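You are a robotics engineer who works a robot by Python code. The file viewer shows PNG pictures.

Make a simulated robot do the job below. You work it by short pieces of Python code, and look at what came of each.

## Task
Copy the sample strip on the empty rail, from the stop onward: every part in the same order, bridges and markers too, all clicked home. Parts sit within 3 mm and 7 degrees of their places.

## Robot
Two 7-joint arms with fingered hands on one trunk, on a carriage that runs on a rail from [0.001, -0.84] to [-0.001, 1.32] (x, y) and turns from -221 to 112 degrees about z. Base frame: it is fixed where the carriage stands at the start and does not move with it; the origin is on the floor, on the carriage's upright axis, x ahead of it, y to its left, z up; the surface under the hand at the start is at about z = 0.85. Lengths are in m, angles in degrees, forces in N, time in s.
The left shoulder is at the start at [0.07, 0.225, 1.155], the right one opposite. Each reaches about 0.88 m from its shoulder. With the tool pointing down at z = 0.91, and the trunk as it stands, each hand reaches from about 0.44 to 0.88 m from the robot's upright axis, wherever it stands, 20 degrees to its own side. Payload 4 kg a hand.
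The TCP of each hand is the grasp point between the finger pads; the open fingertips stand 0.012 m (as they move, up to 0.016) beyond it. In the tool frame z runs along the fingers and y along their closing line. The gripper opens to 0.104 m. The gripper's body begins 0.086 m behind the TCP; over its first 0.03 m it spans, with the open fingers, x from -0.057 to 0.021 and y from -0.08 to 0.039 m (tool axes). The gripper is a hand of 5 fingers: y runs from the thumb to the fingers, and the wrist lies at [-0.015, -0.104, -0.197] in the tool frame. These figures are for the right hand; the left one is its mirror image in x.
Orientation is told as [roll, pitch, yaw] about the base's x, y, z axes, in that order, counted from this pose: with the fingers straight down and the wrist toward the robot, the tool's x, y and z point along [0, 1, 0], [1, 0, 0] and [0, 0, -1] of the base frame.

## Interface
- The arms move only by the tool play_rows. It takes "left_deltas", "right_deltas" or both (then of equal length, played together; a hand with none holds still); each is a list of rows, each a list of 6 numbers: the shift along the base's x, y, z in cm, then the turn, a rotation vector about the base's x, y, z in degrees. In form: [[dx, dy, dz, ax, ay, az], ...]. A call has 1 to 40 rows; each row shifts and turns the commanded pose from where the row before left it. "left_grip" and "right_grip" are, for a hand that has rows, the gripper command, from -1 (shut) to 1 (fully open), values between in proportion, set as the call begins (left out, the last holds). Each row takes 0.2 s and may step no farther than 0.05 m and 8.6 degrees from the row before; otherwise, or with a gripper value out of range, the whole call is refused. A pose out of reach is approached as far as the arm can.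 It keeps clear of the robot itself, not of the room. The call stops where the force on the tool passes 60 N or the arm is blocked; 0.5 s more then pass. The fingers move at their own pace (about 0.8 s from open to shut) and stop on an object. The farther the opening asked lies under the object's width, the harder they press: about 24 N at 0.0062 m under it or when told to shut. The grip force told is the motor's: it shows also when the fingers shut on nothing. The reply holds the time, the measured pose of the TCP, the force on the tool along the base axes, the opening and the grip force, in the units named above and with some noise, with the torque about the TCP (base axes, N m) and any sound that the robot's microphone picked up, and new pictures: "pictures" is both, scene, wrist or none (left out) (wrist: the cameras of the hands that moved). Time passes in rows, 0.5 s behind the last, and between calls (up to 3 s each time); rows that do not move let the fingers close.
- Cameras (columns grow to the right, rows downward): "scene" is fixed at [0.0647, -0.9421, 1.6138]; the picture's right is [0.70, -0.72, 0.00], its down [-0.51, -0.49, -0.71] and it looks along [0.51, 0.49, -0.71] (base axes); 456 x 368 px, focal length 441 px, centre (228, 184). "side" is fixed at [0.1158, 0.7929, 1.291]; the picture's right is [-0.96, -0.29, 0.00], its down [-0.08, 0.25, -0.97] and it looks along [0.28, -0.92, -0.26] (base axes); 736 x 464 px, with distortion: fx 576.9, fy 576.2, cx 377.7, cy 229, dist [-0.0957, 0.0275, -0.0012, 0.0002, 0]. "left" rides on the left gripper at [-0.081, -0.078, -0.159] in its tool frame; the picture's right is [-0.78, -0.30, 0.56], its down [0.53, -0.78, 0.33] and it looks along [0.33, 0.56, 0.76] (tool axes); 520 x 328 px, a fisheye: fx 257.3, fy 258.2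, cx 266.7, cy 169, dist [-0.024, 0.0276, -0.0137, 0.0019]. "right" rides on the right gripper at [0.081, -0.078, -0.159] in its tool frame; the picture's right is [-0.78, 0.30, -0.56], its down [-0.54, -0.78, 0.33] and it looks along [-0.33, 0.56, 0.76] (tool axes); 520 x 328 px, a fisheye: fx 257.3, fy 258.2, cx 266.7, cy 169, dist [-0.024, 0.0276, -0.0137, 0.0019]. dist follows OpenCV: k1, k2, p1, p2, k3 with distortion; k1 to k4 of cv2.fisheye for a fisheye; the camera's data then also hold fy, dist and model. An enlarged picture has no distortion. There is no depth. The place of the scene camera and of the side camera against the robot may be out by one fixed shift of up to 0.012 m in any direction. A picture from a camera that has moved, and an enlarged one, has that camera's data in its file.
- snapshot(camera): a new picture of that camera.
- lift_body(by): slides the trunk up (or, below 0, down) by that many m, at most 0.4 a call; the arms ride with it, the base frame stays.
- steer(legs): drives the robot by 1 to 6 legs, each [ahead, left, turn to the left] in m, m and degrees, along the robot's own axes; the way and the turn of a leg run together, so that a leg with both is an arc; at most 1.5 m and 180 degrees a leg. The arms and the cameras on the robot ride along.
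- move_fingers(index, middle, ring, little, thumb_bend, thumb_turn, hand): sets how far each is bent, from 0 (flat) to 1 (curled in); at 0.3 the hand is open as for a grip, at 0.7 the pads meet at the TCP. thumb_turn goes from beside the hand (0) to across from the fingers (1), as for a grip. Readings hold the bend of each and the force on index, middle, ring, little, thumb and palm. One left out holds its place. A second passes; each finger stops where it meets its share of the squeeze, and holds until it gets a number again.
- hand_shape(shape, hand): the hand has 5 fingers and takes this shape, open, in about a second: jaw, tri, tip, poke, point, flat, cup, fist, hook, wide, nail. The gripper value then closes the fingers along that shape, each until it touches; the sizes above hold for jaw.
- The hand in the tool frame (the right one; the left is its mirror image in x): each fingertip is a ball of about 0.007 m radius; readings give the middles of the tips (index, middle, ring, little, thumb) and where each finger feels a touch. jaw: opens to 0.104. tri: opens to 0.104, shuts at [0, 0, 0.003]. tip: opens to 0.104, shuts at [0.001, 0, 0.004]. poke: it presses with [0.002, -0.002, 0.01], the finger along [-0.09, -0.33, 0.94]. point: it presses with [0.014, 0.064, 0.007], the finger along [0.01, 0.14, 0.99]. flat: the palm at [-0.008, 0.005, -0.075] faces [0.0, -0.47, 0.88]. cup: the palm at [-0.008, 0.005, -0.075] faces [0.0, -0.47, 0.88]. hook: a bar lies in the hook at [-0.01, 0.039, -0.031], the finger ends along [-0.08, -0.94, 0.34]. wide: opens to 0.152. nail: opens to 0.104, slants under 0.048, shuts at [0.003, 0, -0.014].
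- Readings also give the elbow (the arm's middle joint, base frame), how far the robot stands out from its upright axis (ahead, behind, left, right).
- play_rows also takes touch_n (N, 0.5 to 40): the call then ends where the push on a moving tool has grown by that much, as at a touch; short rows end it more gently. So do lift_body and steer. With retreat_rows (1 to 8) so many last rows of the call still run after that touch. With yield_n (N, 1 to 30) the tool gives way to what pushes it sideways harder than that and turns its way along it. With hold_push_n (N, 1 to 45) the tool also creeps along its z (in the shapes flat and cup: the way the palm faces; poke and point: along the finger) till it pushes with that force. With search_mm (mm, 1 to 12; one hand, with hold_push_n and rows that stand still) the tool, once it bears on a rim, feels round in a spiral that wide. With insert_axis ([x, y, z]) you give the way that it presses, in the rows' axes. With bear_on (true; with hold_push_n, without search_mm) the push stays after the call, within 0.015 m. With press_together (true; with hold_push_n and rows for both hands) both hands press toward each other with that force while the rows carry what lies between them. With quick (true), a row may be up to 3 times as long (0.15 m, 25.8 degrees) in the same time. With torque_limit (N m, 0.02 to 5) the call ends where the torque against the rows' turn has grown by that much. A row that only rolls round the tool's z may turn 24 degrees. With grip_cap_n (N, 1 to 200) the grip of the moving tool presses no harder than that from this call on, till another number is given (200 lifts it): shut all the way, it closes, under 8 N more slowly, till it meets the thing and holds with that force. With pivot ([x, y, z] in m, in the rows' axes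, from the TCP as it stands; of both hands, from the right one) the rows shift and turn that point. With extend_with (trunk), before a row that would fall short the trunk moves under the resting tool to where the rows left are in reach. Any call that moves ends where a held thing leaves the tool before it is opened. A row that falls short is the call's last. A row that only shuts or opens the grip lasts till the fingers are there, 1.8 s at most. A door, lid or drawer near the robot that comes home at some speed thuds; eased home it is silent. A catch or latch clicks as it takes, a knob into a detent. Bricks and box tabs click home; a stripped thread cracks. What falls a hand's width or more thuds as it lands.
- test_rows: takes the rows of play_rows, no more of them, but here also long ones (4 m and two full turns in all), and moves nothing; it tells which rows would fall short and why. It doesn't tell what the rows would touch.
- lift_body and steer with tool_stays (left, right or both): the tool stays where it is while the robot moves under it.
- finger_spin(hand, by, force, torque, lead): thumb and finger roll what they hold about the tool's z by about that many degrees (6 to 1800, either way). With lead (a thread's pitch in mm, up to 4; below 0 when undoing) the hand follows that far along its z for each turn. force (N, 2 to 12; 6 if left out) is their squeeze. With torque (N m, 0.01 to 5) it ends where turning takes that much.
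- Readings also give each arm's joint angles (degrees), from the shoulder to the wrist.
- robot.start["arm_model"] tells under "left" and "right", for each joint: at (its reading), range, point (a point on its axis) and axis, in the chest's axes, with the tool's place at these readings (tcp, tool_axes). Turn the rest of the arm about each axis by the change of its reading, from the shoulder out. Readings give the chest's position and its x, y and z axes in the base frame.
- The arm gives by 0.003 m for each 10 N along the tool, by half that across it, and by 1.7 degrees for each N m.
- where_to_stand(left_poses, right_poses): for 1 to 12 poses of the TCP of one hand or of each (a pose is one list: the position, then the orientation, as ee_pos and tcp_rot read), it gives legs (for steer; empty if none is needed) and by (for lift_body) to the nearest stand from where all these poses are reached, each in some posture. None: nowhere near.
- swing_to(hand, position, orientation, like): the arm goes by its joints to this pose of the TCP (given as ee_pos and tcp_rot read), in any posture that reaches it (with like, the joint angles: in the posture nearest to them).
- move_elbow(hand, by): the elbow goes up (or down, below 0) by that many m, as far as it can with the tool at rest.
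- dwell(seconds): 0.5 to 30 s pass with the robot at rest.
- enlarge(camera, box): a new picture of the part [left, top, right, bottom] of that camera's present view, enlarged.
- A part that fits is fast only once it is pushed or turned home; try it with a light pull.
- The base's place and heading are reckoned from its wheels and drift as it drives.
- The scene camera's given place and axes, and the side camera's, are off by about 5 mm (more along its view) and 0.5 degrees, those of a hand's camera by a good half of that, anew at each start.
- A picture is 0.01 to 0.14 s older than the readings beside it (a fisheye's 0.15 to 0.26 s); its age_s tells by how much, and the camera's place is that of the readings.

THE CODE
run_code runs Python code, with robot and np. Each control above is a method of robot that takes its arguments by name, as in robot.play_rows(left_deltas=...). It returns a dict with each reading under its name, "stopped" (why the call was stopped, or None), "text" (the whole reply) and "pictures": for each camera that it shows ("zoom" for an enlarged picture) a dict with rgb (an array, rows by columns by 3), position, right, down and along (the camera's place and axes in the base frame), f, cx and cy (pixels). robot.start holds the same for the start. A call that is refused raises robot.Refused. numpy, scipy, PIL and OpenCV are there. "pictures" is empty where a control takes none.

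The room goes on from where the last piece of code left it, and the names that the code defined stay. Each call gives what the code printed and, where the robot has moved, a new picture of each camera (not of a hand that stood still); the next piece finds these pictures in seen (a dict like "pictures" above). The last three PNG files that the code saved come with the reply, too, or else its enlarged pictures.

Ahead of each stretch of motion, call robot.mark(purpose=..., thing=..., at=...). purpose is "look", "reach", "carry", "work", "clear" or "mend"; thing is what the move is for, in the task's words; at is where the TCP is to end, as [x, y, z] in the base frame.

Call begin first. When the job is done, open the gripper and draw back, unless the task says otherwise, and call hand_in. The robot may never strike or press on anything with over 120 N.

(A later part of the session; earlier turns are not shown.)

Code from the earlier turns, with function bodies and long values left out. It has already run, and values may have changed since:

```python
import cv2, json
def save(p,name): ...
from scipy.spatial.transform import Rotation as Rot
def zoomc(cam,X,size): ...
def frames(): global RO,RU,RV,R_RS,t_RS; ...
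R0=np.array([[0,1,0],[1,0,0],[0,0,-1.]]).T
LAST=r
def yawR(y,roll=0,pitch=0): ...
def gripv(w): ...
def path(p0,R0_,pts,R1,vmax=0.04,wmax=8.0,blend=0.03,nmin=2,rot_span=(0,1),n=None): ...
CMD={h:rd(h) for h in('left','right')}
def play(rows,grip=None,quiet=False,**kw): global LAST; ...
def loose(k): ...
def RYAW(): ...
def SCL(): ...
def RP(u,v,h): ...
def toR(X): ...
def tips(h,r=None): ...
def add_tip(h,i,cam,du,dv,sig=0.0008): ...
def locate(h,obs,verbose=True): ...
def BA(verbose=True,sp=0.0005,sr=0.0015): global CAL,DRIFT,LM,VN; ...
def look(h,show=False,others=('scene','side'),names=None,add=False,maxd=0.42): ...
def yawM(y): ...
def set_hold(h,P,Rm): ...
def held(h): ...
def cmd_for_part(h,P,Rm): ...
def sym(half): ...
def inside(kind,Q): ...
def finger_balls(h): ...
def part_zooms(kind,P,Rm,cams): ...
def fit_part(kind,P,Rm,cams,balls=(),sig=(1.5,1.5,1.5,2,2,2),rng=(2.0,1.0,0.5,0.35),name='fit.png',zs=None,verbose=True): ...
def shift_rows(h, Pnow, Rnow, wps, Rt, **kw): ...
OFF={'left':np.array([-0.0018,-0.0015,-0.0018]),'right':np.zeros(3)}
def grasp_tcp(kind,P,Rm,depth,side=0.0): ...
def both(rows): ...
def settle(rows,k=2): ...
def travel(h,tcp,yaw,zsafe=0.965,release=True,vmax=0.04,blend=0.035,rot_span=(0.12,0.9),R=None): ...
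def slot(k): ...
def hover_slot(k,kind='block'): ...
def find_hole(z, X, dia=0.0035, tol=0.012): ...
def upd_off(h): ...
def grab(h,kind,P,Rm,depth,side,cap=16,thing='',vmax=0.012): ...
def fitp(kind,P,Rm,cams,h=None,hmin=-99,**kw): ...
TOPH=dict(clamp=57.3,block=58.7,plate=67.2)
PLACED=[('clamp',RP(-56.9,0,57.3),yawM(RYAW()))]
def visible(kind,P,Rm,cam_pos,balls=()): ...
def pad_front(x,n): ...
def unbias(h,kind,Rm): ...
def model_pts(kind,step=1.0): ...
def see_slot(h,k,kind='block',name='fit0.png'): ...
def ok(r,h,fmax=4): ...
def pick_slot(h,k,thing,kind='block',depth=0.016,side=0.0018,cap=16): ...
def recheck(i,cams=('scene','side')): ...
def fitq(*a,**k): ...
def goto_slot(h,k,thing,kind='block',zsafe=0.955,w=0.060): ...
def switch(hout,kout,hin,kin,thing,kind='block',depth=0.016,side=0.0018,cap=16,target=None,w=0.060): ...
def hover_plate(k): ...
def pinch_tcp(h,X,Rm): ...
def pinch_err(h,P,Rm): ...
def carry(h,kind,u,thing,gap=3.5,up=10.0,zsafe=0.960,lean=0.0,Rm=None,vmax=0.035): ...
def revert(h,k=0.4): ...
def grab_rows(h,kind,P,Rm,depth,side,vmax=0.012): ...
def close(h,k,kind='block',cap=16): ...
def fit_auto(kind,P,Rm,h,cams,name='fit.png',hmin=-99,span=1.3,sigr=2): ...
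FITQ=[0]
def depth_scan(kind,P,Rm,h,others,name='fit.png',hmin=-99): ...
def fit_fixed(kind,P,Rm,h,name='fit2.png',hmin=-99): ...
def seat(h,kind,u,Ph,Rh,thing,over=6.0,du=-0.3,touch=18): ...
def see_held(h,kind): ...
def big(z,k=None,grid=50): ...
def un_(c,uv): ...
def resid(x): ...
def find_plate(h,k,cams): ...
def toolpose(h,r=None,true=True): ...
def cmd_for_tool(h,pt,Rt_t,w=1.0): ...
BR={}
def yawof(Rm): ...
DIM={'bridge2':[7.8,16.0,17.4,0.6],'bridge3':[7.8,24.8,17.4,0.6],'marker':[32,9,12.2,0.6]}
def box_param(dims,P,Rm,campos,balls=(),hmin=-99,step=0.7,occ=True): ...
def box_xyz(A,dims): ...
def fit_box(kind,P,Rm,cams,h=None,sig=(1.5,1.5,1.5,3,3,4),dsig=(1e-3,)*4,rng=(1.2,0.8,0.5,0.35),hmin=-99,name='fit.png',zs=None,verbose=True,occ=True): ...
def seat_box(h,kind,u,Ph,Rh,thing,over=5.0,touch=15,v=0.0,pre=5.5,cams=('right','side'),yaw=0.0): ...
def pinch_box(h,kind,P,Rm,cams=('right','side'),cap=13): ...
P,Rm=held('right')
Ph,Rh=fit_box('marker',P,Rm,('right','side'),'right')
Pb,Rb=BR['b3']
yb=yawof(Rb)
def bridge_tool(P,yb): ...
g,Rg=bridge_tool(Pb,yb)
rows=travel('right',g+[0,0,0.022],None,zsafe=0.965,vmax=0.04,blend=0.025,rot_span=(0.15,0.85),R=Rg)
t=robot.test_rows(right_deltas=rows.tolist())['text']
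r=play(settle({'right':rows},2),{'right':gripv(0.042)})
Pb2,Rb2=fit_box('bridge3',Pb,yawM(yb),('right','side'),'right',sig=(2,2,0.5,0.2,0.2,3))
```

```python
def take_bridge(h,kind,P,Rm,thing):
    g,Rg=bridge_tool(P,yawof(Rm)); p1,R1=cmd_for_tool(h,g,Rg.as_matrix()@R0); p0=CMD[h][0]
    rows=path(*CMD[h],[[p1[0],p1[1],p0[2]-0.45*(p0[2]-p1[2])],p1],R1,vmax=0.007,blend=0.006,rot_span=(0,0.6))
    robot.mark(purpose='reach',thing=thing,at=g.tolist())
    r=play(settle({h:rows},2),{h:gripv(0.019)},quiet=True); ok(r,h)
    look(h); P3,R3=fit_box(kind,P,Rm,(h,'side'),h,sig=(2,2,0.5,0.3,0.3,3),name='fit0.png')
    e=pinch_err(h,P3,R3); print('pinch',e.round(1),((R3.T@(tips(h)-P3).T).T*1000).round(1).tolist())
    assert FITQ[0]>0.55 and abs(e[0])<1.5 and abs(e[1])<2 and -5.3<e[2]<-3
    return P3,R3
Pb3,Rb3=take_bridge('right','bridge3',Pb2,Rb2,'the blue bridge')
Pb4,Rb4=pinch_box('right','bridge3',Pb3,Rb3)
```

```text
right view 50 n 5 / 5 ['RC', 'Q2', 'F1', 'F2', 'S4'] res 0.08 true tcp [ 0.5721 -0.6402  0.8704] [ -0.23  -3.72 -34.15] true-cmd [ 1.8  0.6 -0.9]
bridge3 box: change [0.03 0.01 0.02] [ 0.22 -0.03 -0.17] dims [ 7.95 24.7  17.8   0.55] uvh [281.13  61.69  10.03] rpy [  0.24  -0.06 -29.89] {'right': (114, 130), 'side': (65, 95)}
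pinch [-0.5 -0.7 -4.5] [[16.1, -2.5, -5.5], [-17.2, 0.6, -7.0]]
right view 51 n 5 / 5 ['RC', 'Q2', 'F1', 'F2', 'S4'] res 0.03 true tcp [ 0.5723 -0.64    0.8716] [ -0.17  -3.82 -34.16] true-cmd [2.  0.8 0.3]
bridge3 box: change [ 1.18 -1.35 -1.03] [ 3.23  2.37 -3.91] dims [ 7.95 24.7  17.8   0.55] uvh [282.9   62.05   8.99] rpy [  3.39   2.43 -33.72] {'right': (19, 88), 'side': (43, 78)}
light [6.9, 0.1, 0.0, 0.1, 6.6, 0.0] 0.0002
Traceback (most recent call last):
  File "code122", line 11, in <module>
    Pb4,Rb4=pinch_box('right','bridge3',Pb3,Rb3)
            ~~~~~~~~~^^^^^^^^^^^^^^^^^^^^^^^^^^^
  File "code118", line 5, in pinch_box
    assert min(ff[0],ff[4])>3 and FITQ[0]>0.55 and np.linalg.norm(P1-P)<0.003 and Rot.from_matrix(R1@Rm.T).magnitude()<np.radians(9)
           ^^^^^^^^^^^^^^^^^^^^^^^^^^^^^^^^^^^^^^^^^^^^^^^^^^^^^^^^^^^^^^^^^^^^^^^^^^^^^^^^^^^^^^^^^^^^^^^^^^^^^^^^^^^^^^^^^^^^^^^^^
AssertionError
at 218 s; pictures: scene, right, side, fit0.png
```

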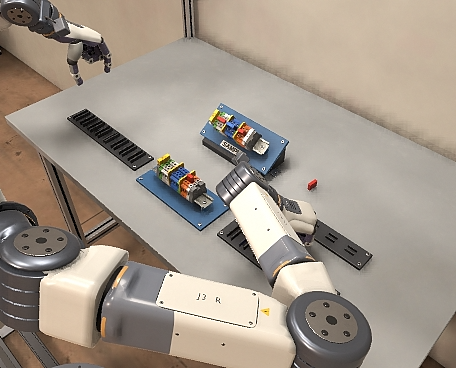

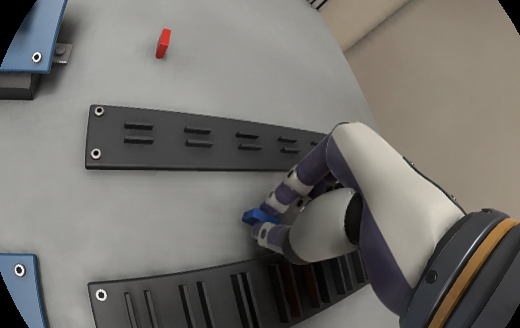

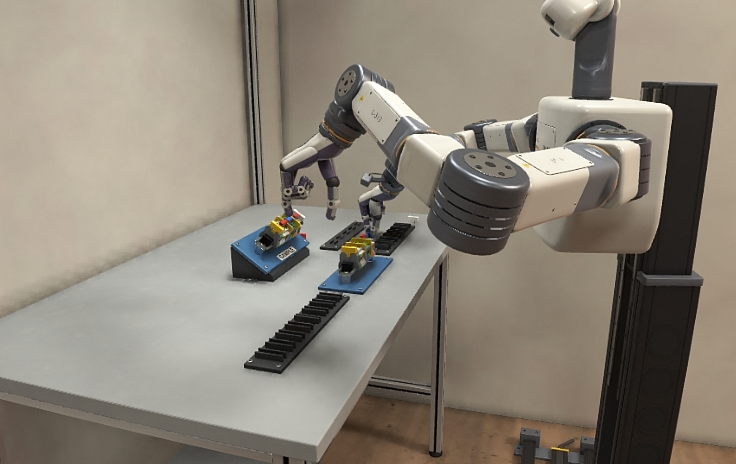

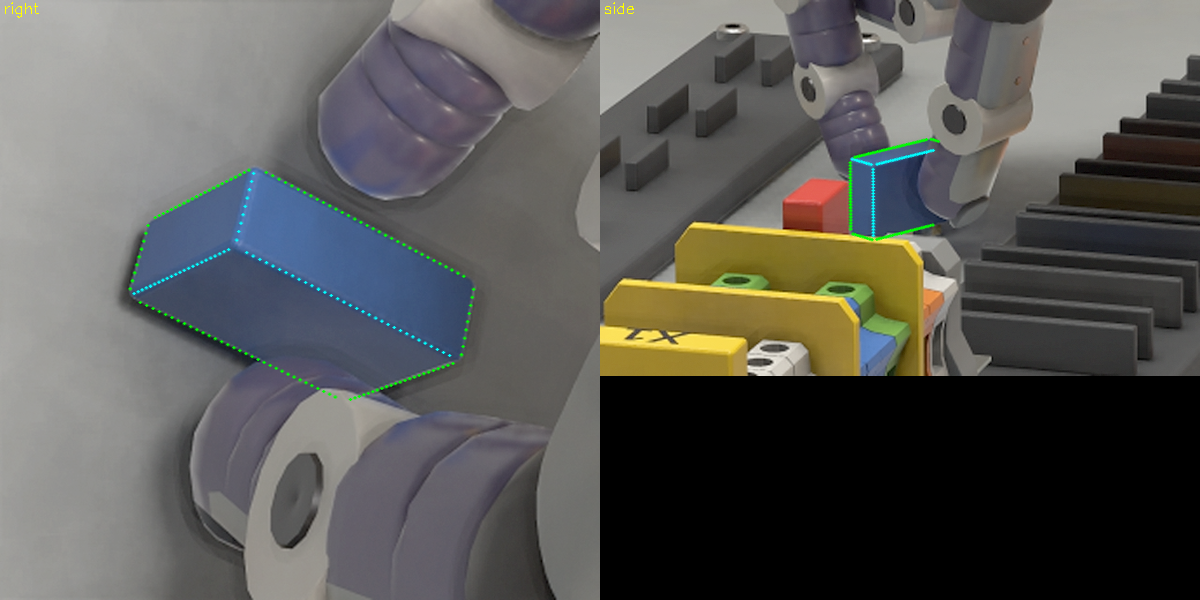

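```python
def fit_box_auto(kind,P,Rm,cams,h,name='fit.png',good=0.75,**kw):
    D0=np.array(DIM[kind]); zs={c:zoomc(c,P+Rm@[0,0,-D0[2]/2000],0.0018*max(D0[:3].max(),22)) for c in cams}; zs={c:z for c,z in zs.items() if z is not None}
    rs=np.random.RandomState(0); res=[]
    for i in range(40):
        d=rs.randn(6)*[1,0.7,0.7,2,4,5]*(i>0)
        o=fit_box(kind,P+Rm@d[:3]/1000,Rm@Rot.from_rotvec(d[3:],degrees=True).as_matrix(),cams,h,zs=zs,name=None,verbose=False,sig=(2,2,2,4,5,6),rng=(1.6,1.0,0.6,0.35),**kw)
        res.append((FITQ[0],o))
        if FITQ[0]>good: break
    f,o=max(res,key=lambda t:t[0]); print('best',round(f,2),'of',len(res))
    return fit_box(kind,*o,cams,h,zs=zs,name=name,rng=(0.5,0.35),**kw)
look('right')
Pb4,Rb4=fit_box_auto('bridge3',Pb3,Rb3,('right','side'),'right')
print(((Rb4.T@(tips('right')-Pb4).T).T*1000).round(1).tolist(), LAST['right_fingertips'], LAST.get('right_touch'))
```

```text
right view 52 n 5 / 5 ['RC', 'Q2', 'F1', 'F2', 'S4'] res 0.04 true tcp [ 0.5723 -0.64    0.8716] [ -0.17  -3.82 -34.16] true-cmd [2.  0.8 0.3]
best 0.71 of 40
bridge3 box: change [-0.03  0.02  0.01] [-0.11 -0.08 -0.03] dims [ 7.95 24.7  17.8   0.55] uvh [280.53  59.77   9.37] rpy [ -0.32  -2.89 -29.48] {'right': (66, 71), 'side': (39, 81)}
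[[5.7, 1.8, -4.1], [-13.0, 1.7, -4.4]] [[0.0018, 0.004, 0.0036], [-0.0092, -0.0028, -0.0497], [-0.0251, -0.0068, -0.058], [-0.0362, -0.0086, -0.0647], [0.0001, -0.0146, 0.0036]] [[0.0009, -0.0008, 0.003], None, None, None, [-0.0002, -0.0091, 0.0032]]
at 218 s; pictures: fit.png
```

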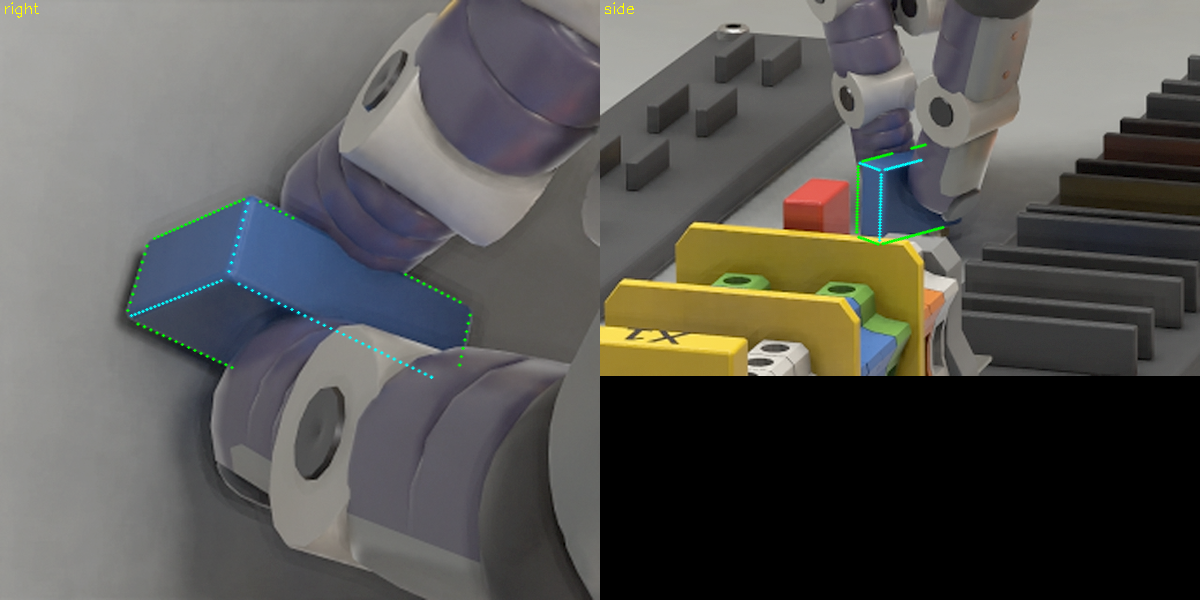

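```python
r=play({'right':np.zeros((1,6))},{'right':-1},grip_cap_n=13); print(r.get('right_touch'))
look('right')
Pb5,Rb5=fit_box_auto('bridge3',Pb4+[0,0,0.0006],Rb4,('right','side'),'right',good=0.8)
set_hold('right',Pb5,Rb5); print(((Rb5.T@(tips('right')-Pb5).T).T*1000).round(1).tolist())
```

```text
right pos [0.5703, -0.6413, 0.8717] rot [-0.3, -3.7, -34.0] F [0.4, -0.4, -0.6] T [0.01, 0.01, 0.03] open 0.0006 gf 13.0
   tips [0.0003, 0.007, 0.0049] [0.0004, -0.0095, 0.0035] ff [13.0, 0.0, 0.1, 0.1, 13.0, 0.0] q [68.1, 72.1, -82.2, 121.3, 37.1, -88.7, 99.9]
   t 219.2 stopped None ["right joints allow a turn about the tool's z of: [80.0, -250.0]"]
[[0.001, 0.0041, 0.0036], None, None, None, [0.0008, -0.0049, 0.0038]]
right view 53 n 5 / 5 ['RC', 'Q2', 'F1', 'F2', 'S4'] res 0.05 true tcp [ 0.5721 -0.6401  0.8707] [ -0.23  -3.72 -34.16] true-cmd [ 1.8  0.7 -0.6]
best 0.84 of 1
bridge3 box: change [-0.01  0.02  0.02] [-0.04 -0.03  0.01] dims [ 7.95 24.7  17.8   0.55] uvh [281.35  61.03  10.56] rpy [  0.08   1.94 -28.13] {'right': (67, 71), 'side': (59, 79)}
[[7.4, -0.3, -6.8], [-9.0, 1.6, -7.0]]
at 219 s; pictures: scene, side, fit.png
```

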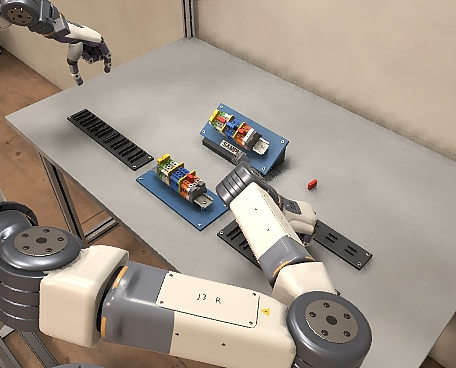

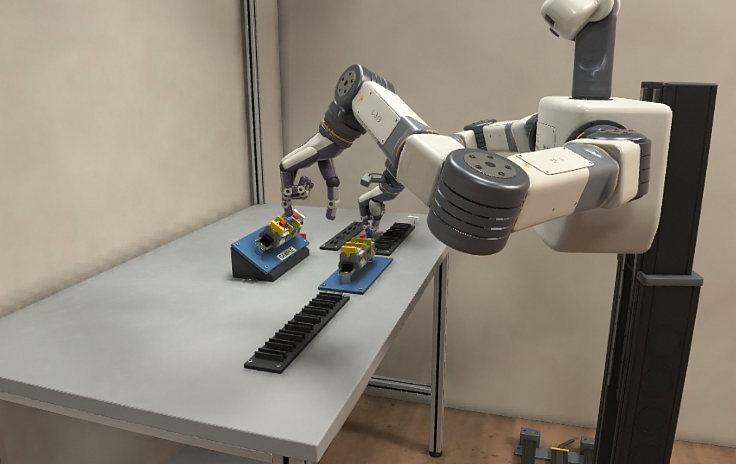

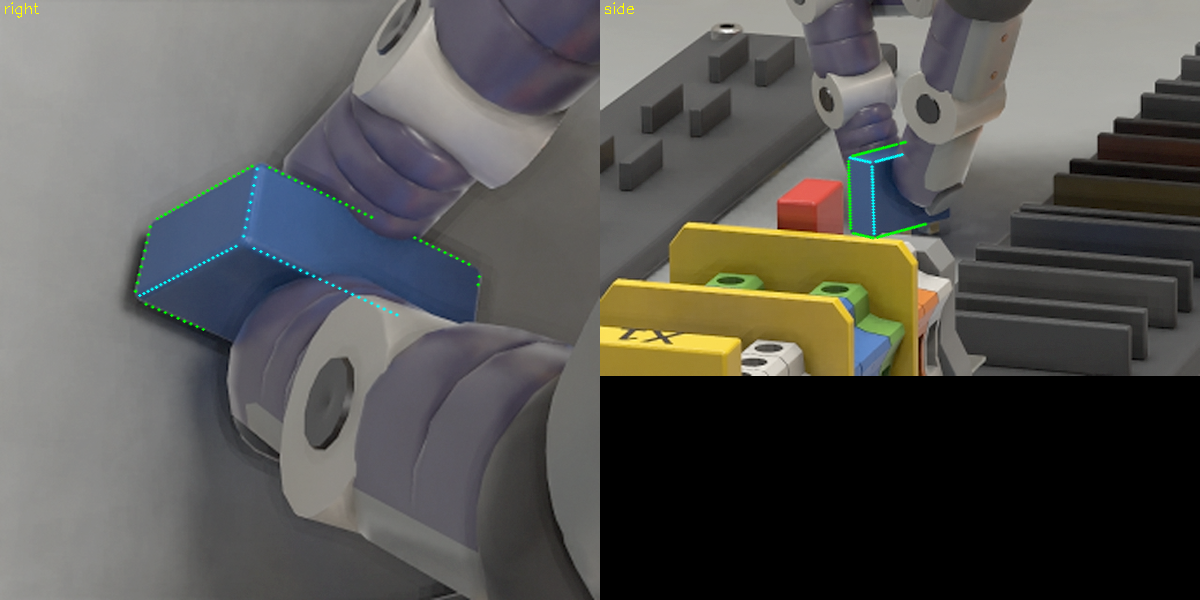

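```python
r=carry('right','bridge3',0.5,'the blue bridge',gap=1.5,up=9.0,zsafe=0.966,vmax=0.04); ok(r,'right')
look('right'); P,Rm=held('right'); print('expected',toR(P).round(2))
Ph,Rh=fit_box_auto('bridge3',P,Rm,('right','side'),'right',good=0.7)
print([(k,toR(p).round(2).tolist(),round(yawof(R_)-RYAW(),1)) for k,p,R_ in PLACED])
```

```text
right pos [0.509, -0.3625, 0.9421] rot [-0.2, -5.7, -5.6] F [0.1, 0.2, 0.4] T [0.01, -0.02, 0.01] open 0.0 gf 13.0
   tips [0.0016, 0.0061, 0.0047] [0.0004, -0.0095, 0.0035] ff [13.7, 0.0, 0.0, 0.1, 13.6, 0.0] q [79.1, 34.1, -84.4, 125.1, 40.4, -106.4, 100.8]
   t 222.3 stopped None ["right joints allow a turn about the tool's z of: [70.0, -260.0]"]
right view 54 n 9 / 9 ['RA', 'RB', 'RD', 'RS1', 'Q1', 'L1', 'L2', 'S1', 'S2'] res 0.05 true tcp [ 0.5092 -0.3628  0.9414] [-0.11 -5.6  -5.81] true-cmd [ 0.4  0.4 -0.9]
expected [ 2.28 -1.36 81.64]
best 0.76 of 1
bridge3 box: change [-0.09  0.03  0.03] [-0.04 -0.18 -0.32] dims [ 7.95 24.7  17.8   0.55] uvh [ 1.99 -2.16 81.15] rpy [-0.1  -0.2  -0.35] {'right': (48, 69), 'side': (60, 68)}
[('clamp', [-56.9, -0.0, 57.3], np.float64(0.0)), ('stop', [-68.2, 0.0, 38.5], np.float64(0.0)), ('block', [-47.6, -0.0, 58.8], np.float64(0.0)), ('block', [-38.8, -0.0, 58.9], np.float64(0.0)), ('block', [-30.0, 0.0, 58.9], np.float64(0.0)), ('block', [-21.15, -0.0, 58.9], np.float64(0.0)), ('plate', [-15.05, -0.0, 67.1], np.float64(0.0)), ('block', [-8.43, 0.05, 58.9], np.float64(2.9)), ('block', [0.76, 0.01, 59.02], np.float64(1.0)), ('block', [9.17, 0.18, 59.06], np.float64(0.0)), ('block', [17.7, 0.12, 59.04], np.float64(0.3)), ('plate', [23.78, -0.02, 67.3], np.float64(-0.2)), ('block', [29.7, 0.17, 58.91], np.float64(0.1)), ('block', [38.72, 0.05, 59.02], np.float64(-0.1)), ('block', [47.67, 0.08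, 58.9], np.float64(0.1)), ('clamp', [56.87, 0.01, 57.21], np.float64(0.1)), ('bridge2', [34.14, -0.2, 72.82], np.float64(-0.9)), ('marker', [-57.0, -0.22, 70.67], np.float64(0.3))]
at 222 s; pictures: scene, right, side, fit.png
```

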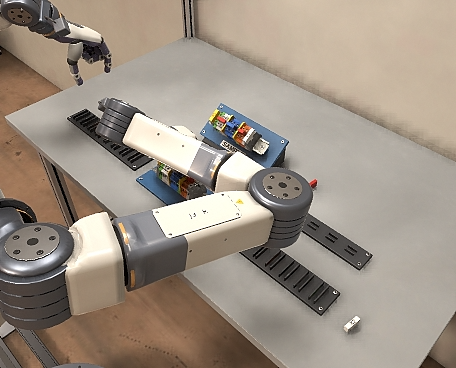

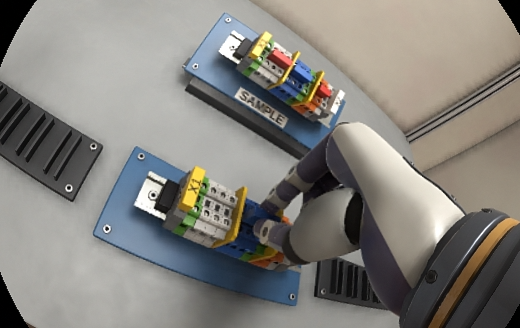

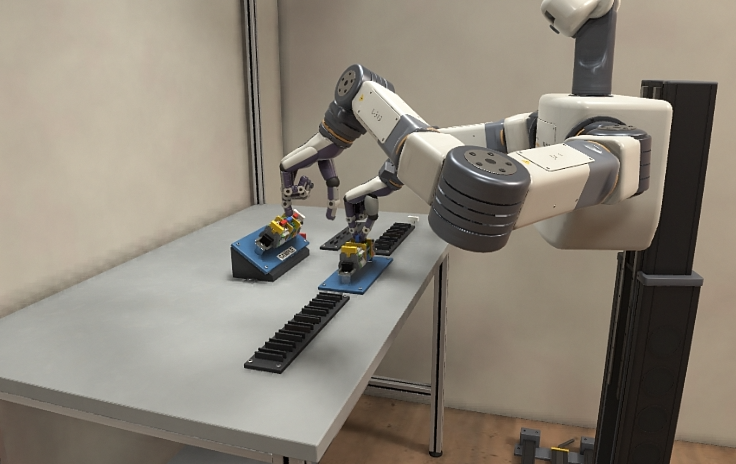

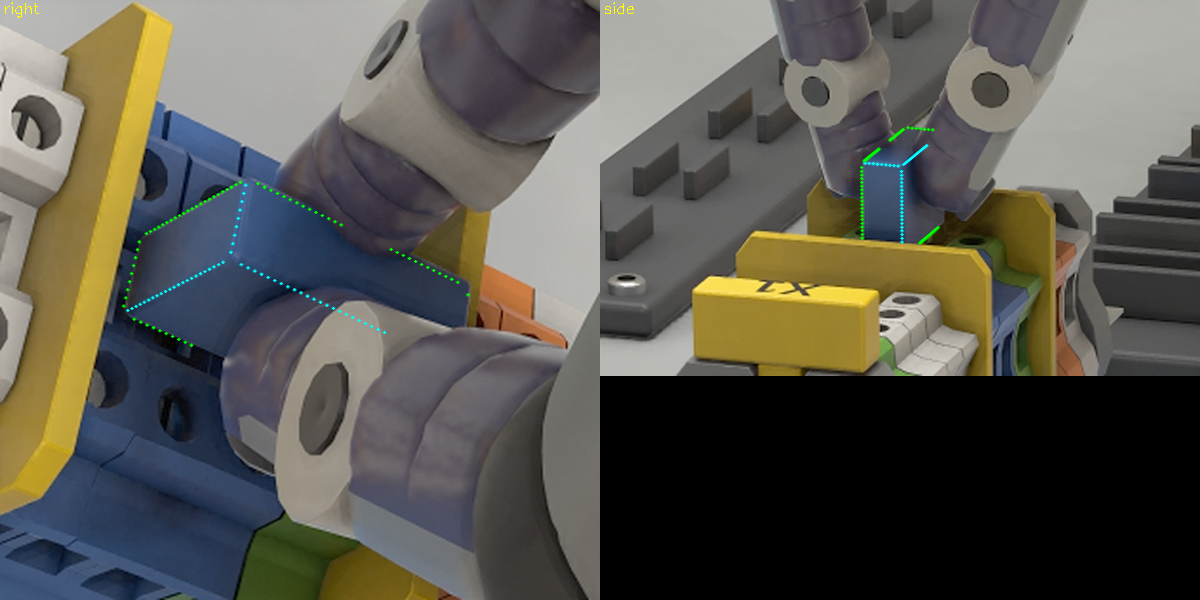

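```python
snap,out=seat_box('right','bridge3',0.5,Ph,Rh,'the blue bridge',pre=6.5,over=5.0,v=0.1)
```

```text
right pos [0.5127, -0.3607, 0.9332] rot [0.0, -5.9, -5.7] F [-0.7, 0.7, 6.9] T [0.01, 0.03, 0.01] open 0.0 gf 12.1
   tips [0.0016, 0.0061, 0.0047] [0.0012, -0.0104, 0.0031] ff [14.4, 0.0, 0.1, 0.1, 16.8, 0.0] q [79.6, 34.1, -85.9, 124.4, 40.0, -105.0, 101.5]
   t 224.1 stopped None ["right joints allow a turn about the tool's z of: [70.0, -260.0]", 'heard: pop, pop, snap']
[[0.0015, 0.0022, 0.0039], None, None, None, [0.0012, -0.0061, 0.0035]]
right view 55 n 9 / 9 ['RA', 'RB', 'RD', 'RS1', 'Q1', 'L1', 'L2', 'S1', 'S2'] res 0.10 true tcp [ 0.5111 -0.3611  0.9326] [ 0.12 -5.89 -5.81] true-cmd [0.1 0.6 3.5]
bridge3 box: change [ 0.16  0.62 -0.16] [-0.55  0.92 -4.37] dims [ 7.95 24.7  17.8   0.55] uvh [-0.12  0.26 72.74] rpy [-0.59  0.89 -4.38] {'right': (35, 42), 'side': (32, 40)}
SNAP True
at 224 s; pictures: scene, right, side, fit_seat.png
```

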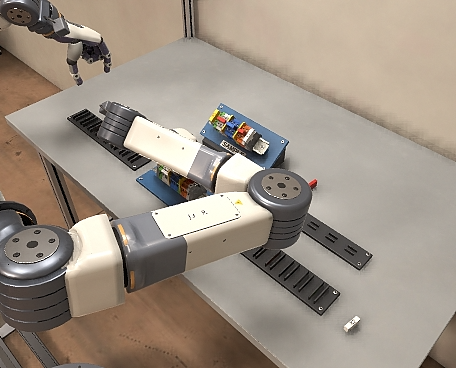

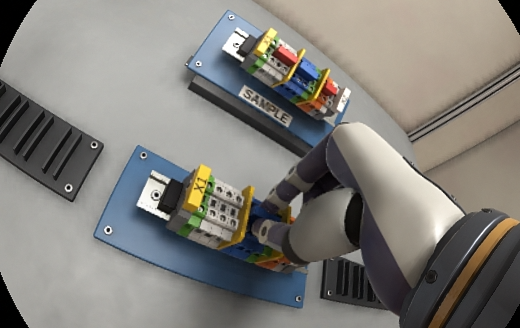

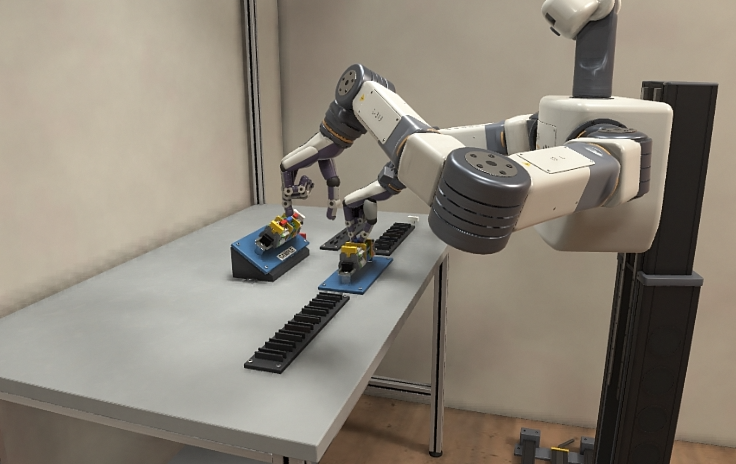

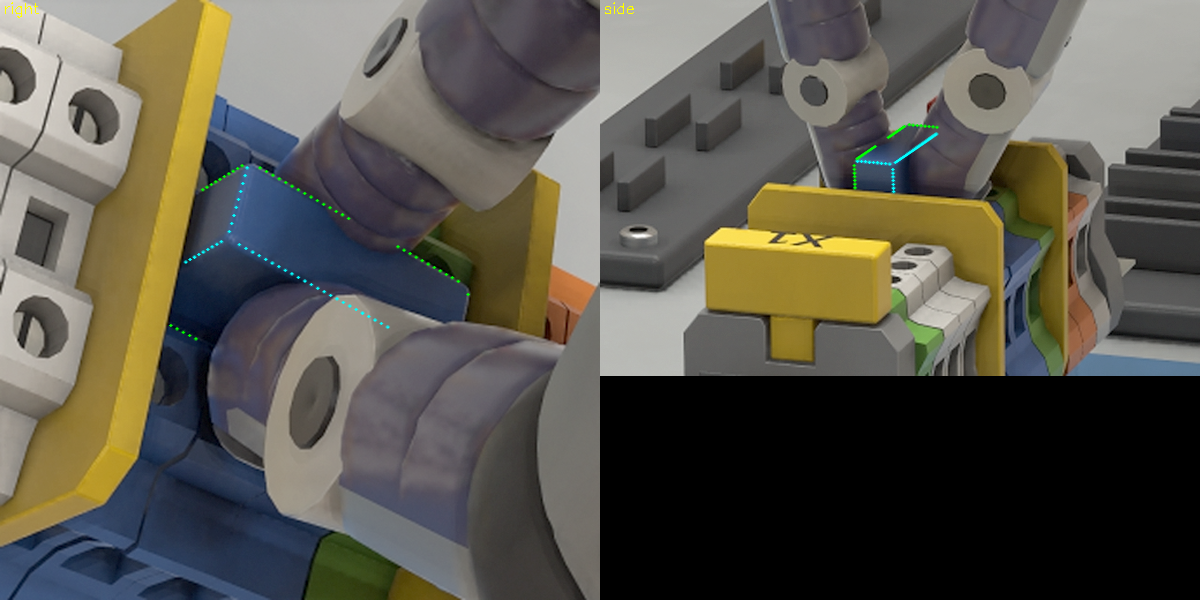

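```python
print(LAST['text'])
look('right',others=('scene','side','left'))
def zm(c,X,size,px=800,gam=0.55):
    z=zoomc(c,X,size); k=px/max(z['rgb'].shape[:2]); return (255*(cv2.resize(z['rgb'],None,fx=k,fy=k,interpolation=cv2.INTER_CUBIC)/255.)**gam).astype(np.uint8)
save(zm('right',RP(0,-10,50),0.075,1000),'z1.png')
save(zm('side',RP(0,-10,48),0.05,1100),'z2.png')
try: save(zm('left',RP(-10,0,50),0.09,1000),'z3.png')
except Exception as e: print(e)
```

```text
time: 224.1
left_ee_pos: [0.4995, -0.0794, 1.0596]
left_tcp_rot: [0.1, -0.2, 0.2]
left_ft_force: [-0.1, -0.1, 0.4]
left_torque: [0.02, 0.01, -0.01]
left_opening: 0.0619
left_gripper_force: 0.2
left_shape: tip
left_bend: [0.46, 0.93, 0.95, 0.96, 0.46, 1.0]
left_finger forces: [0.0, 0.1, 0.0, 0.0, 0.0, 0.0]
left_fingertips: [[0.0001, 0.0363, 0.0032], [0.0093, -0.0042, -0.0468], [0.0249, -0.0073, -0.0547], [0.0356, -0.0082, -0.0627], [0.0004, -0.0379, 0.0032]]
left_joint angles: [87.0, 49.5, -67.5, 112.9, 68.1, -84.8, 47.6]
left_elbow: [0.1923, 0.1554, 1.1496]
right_ee_pos: [0.5127, -0.3607, 0.9332]
right_tcp_rot: [0.0, -5.9, -5.7]
right_ft_force: [-0.7, 0.7, 6.9]
right_torque: [0.01, 0.03, 0.01]
right_opening: 0.0
right_gripper_force: 12.1
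right_shape: tip
right_bend: [0.68, 1.0, 1.0, 1.0, 0.68, 1.0]
right_finger forces: [14.4, 0.0, 0.1, 0.1, 16.8, 0.0]
right_fingertips: [[0.0016, 0.0061, 0.0047], [-0.0082, -0.002, -0.0577], [-0.0244, -0.0037, -0.0658], [-0.0372, -0.0052, -0.0702], [0.0012, -0.0104, 0.0031]]
right_touch: [[0.0015, 0.0022, 0.0039], -, -, -, [0.0012, -0.0061, 0.0035]]
right_joint angles: [79.6, 34.1, -85.9, 124.4, 40.0, -105.0, 101.5]
right_elbow: [0.44, -0.6806, 1.1003]
right joints allow a turn about the tool's z of: [70.0, -260.0]
trunk travel left (down, up): [-0.65, 0.29]
robot x, y, heading: [-0.0006, -0.3703, 13.1]
stands out: [0.606, 0.278, 1.892, 0.698]
chest position: [-0.0007, -0.3722, 1.1541]
chest axes: [[0.9742, 0.2258, 0.0008], [-0.2258, 0.9742, -0.0002], [-0.0009, 0.0, 1.0]]
heard: pop, pop, snap
right view 56 n 9 / 9 ['RA', 'RB', 'RD', 'RS1', 'Q1', 'L1', 'L2', 'S1', 'S2'] res 0.09 true tcp [ 0.5111 -0.3611  0.9326] [ 0.12 -5.89 -5.81] true-cmd [0.1 0.6 3.5]
at 224 s; pictures: z1.png, z2.png, z3.png
```

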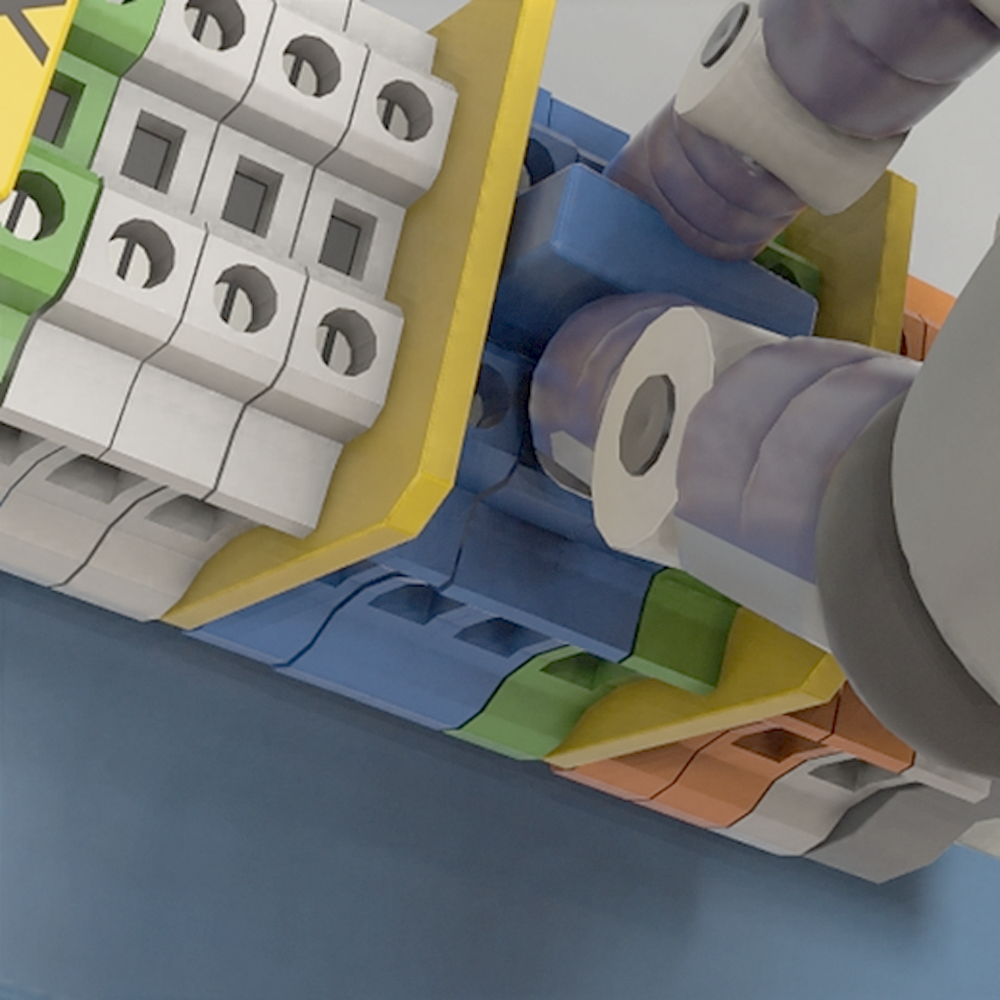

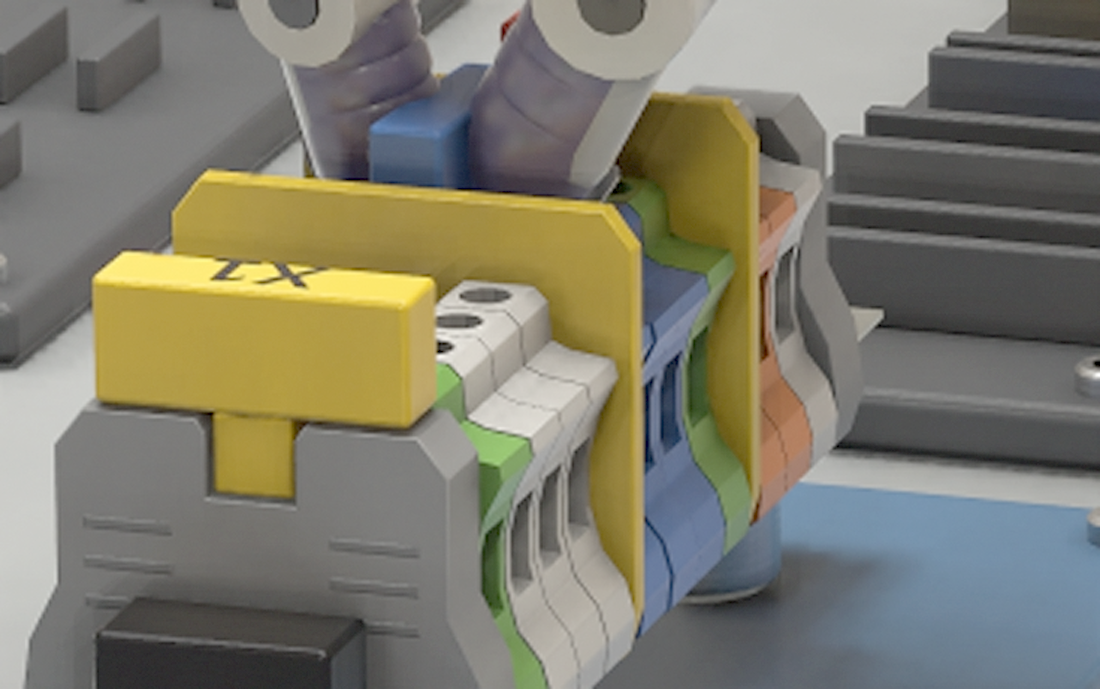

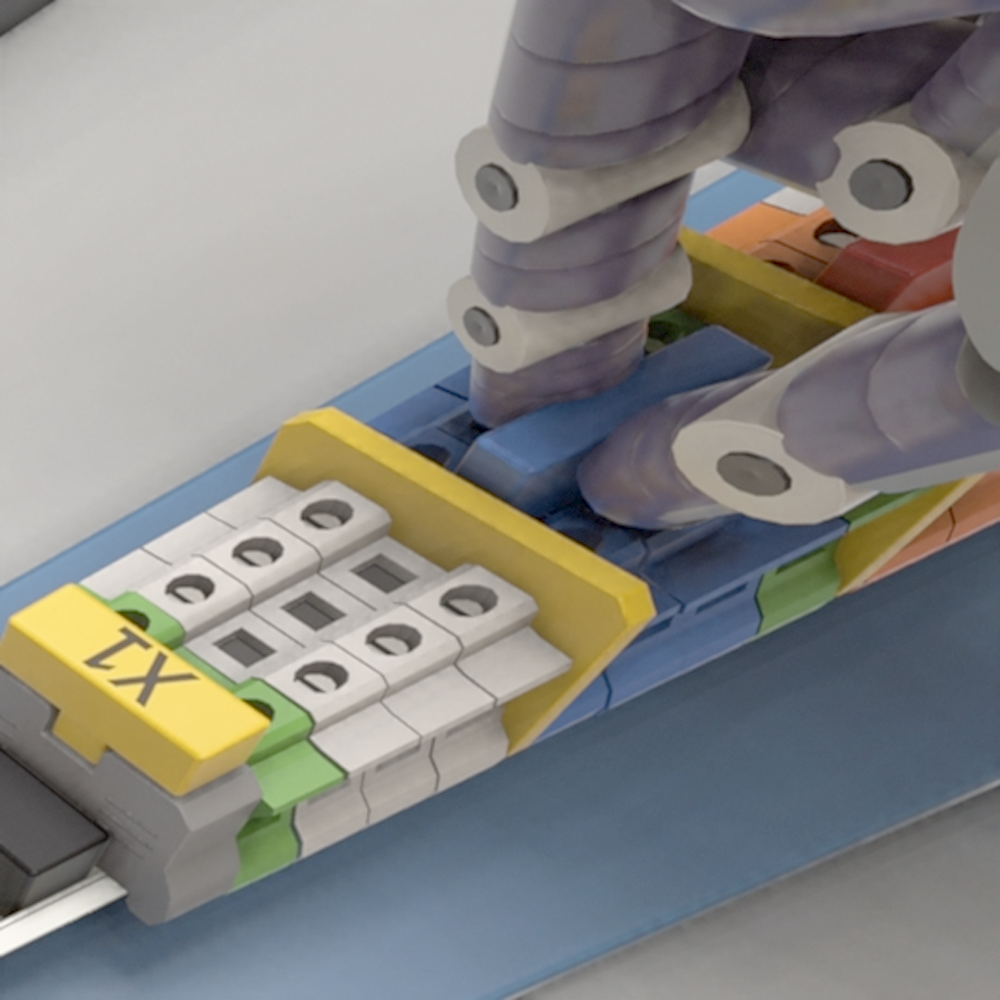

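```python
look('left',others=())
def survey(idx,cams,h=None,show=(),sig=(0.7,0.7,0.7,1,1,2)):
    out={}
    for i in idx:
        k,P,Rm=PLACED[i]
        if k in DIM: o=fit_box(k,P,Rm,cams,h,name=f'sv{i}.png' if i in show else None); f=FITQ[0]; out[i]=o; continue
        best_=None
        zs=part_zooms(k,P,Rm,cams)
        for du,dyaw,dz in((0,0,0),(0,-2,0),(0.5,-2,0),(-0.5,-2,0),(0,0,1),(0,-2,1)):
            o,f,N,txt=fitq(k,P+RU*du/1000+[0,0,dz/1000],Rm@yawM(dyaw),None,h,zs=zs,sig=sig,rng=(0.7,0.45,0.3),name=None)
            if best_ is None or f>best_[1]: best_=(o,f,N,txt)
        print(i,k,'was',toR(P).round(2),round(yawof(Rm)-RYAW(),1),'now',best_[3].split('rail')[1],round(best_[1],2))
        if i in show: fitp(k,*best_[0],None,h,zs=zs,sig=(.1,.1,.1,.1,.1,.1),rng=(0.3,),name=f'sv{i}.png',verbose=False)
        out[i]=best_[0]
    return out
sv=survey([5,6,7,8,9,10,11],('right','left','side'),'right',show=(7,8,9))
```

```text
left view 48 n 5 / 5 ['RA', 'RB', 'RS1', 'L1', 'L2'] res 0.03 true tcp [ 0.4991 -0.0808  1.0598] [ 0.07 -0.07  0.08] true-cmd [-0.9 -0.8 -0.2]
5 block was [-21.15  -0.    58.9 ] 0.0 now  uvh [-21.13   0.07  59.05] rpy [0.53 0.45 0.03] {'right': (229, 240), 'left': (231, 238), 'side': (107, 121)} 0.95
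6 plate was [-15.05  -0.    67.1 ] 0.0 now  uvh [-15.3    0.04  67.27] rpy [-0.19 -0.03  0.2 ] {'right': (196, 204), 'left': (200, 200), 'side': (178, 183)} 0.98
7 block was [-8.43  0.05 58.9 ] 2.9 now  uvh [-8.77  0.23 59.28] rpy [0.34 0.58 0.76] {'right': (89, 97), 'left': (68, 76), 'side': (23, 31)} 0.88
8 block was [ 0.76  0.01 59.02] 1.0 now  uvh [ 0.7   0.03 59.21] rpy [ 0.16  0.5  -1.3 ] {'right': (57, 81), 'left': (52, 67), 'side': (25, 37)} 0.72
9 block was [ 9.17  0.18 59.06] 0.0 now  uvh [ 8.84  0.14 58.84] rpy [ 0.95  0.74 -0.16] {'right': (36, 56), 'left': (28, 41), 'side': (45, 53)} 0.73
10 block was [17.7   0.12 59.04] 0.3 now  uvh [17.77 -0.01 59.49] rpy [-0.69 -0.57 -1.36] {'right': (76, 88), 'left': (45, 55), 'side': (73, 91)} 0.83
11 plate was [23.78 -0.02 67.3 ] -0.2 now  uvh [23.81 -0.01 67.24] rpy [ 0.19  0.06 -0.2 ] {'right': (114, 126), 'left': (93, 95), 'side': (92, 93)} 0.95
at 224 s; pictures: sv7.png, sv8.png, sv9.png
```

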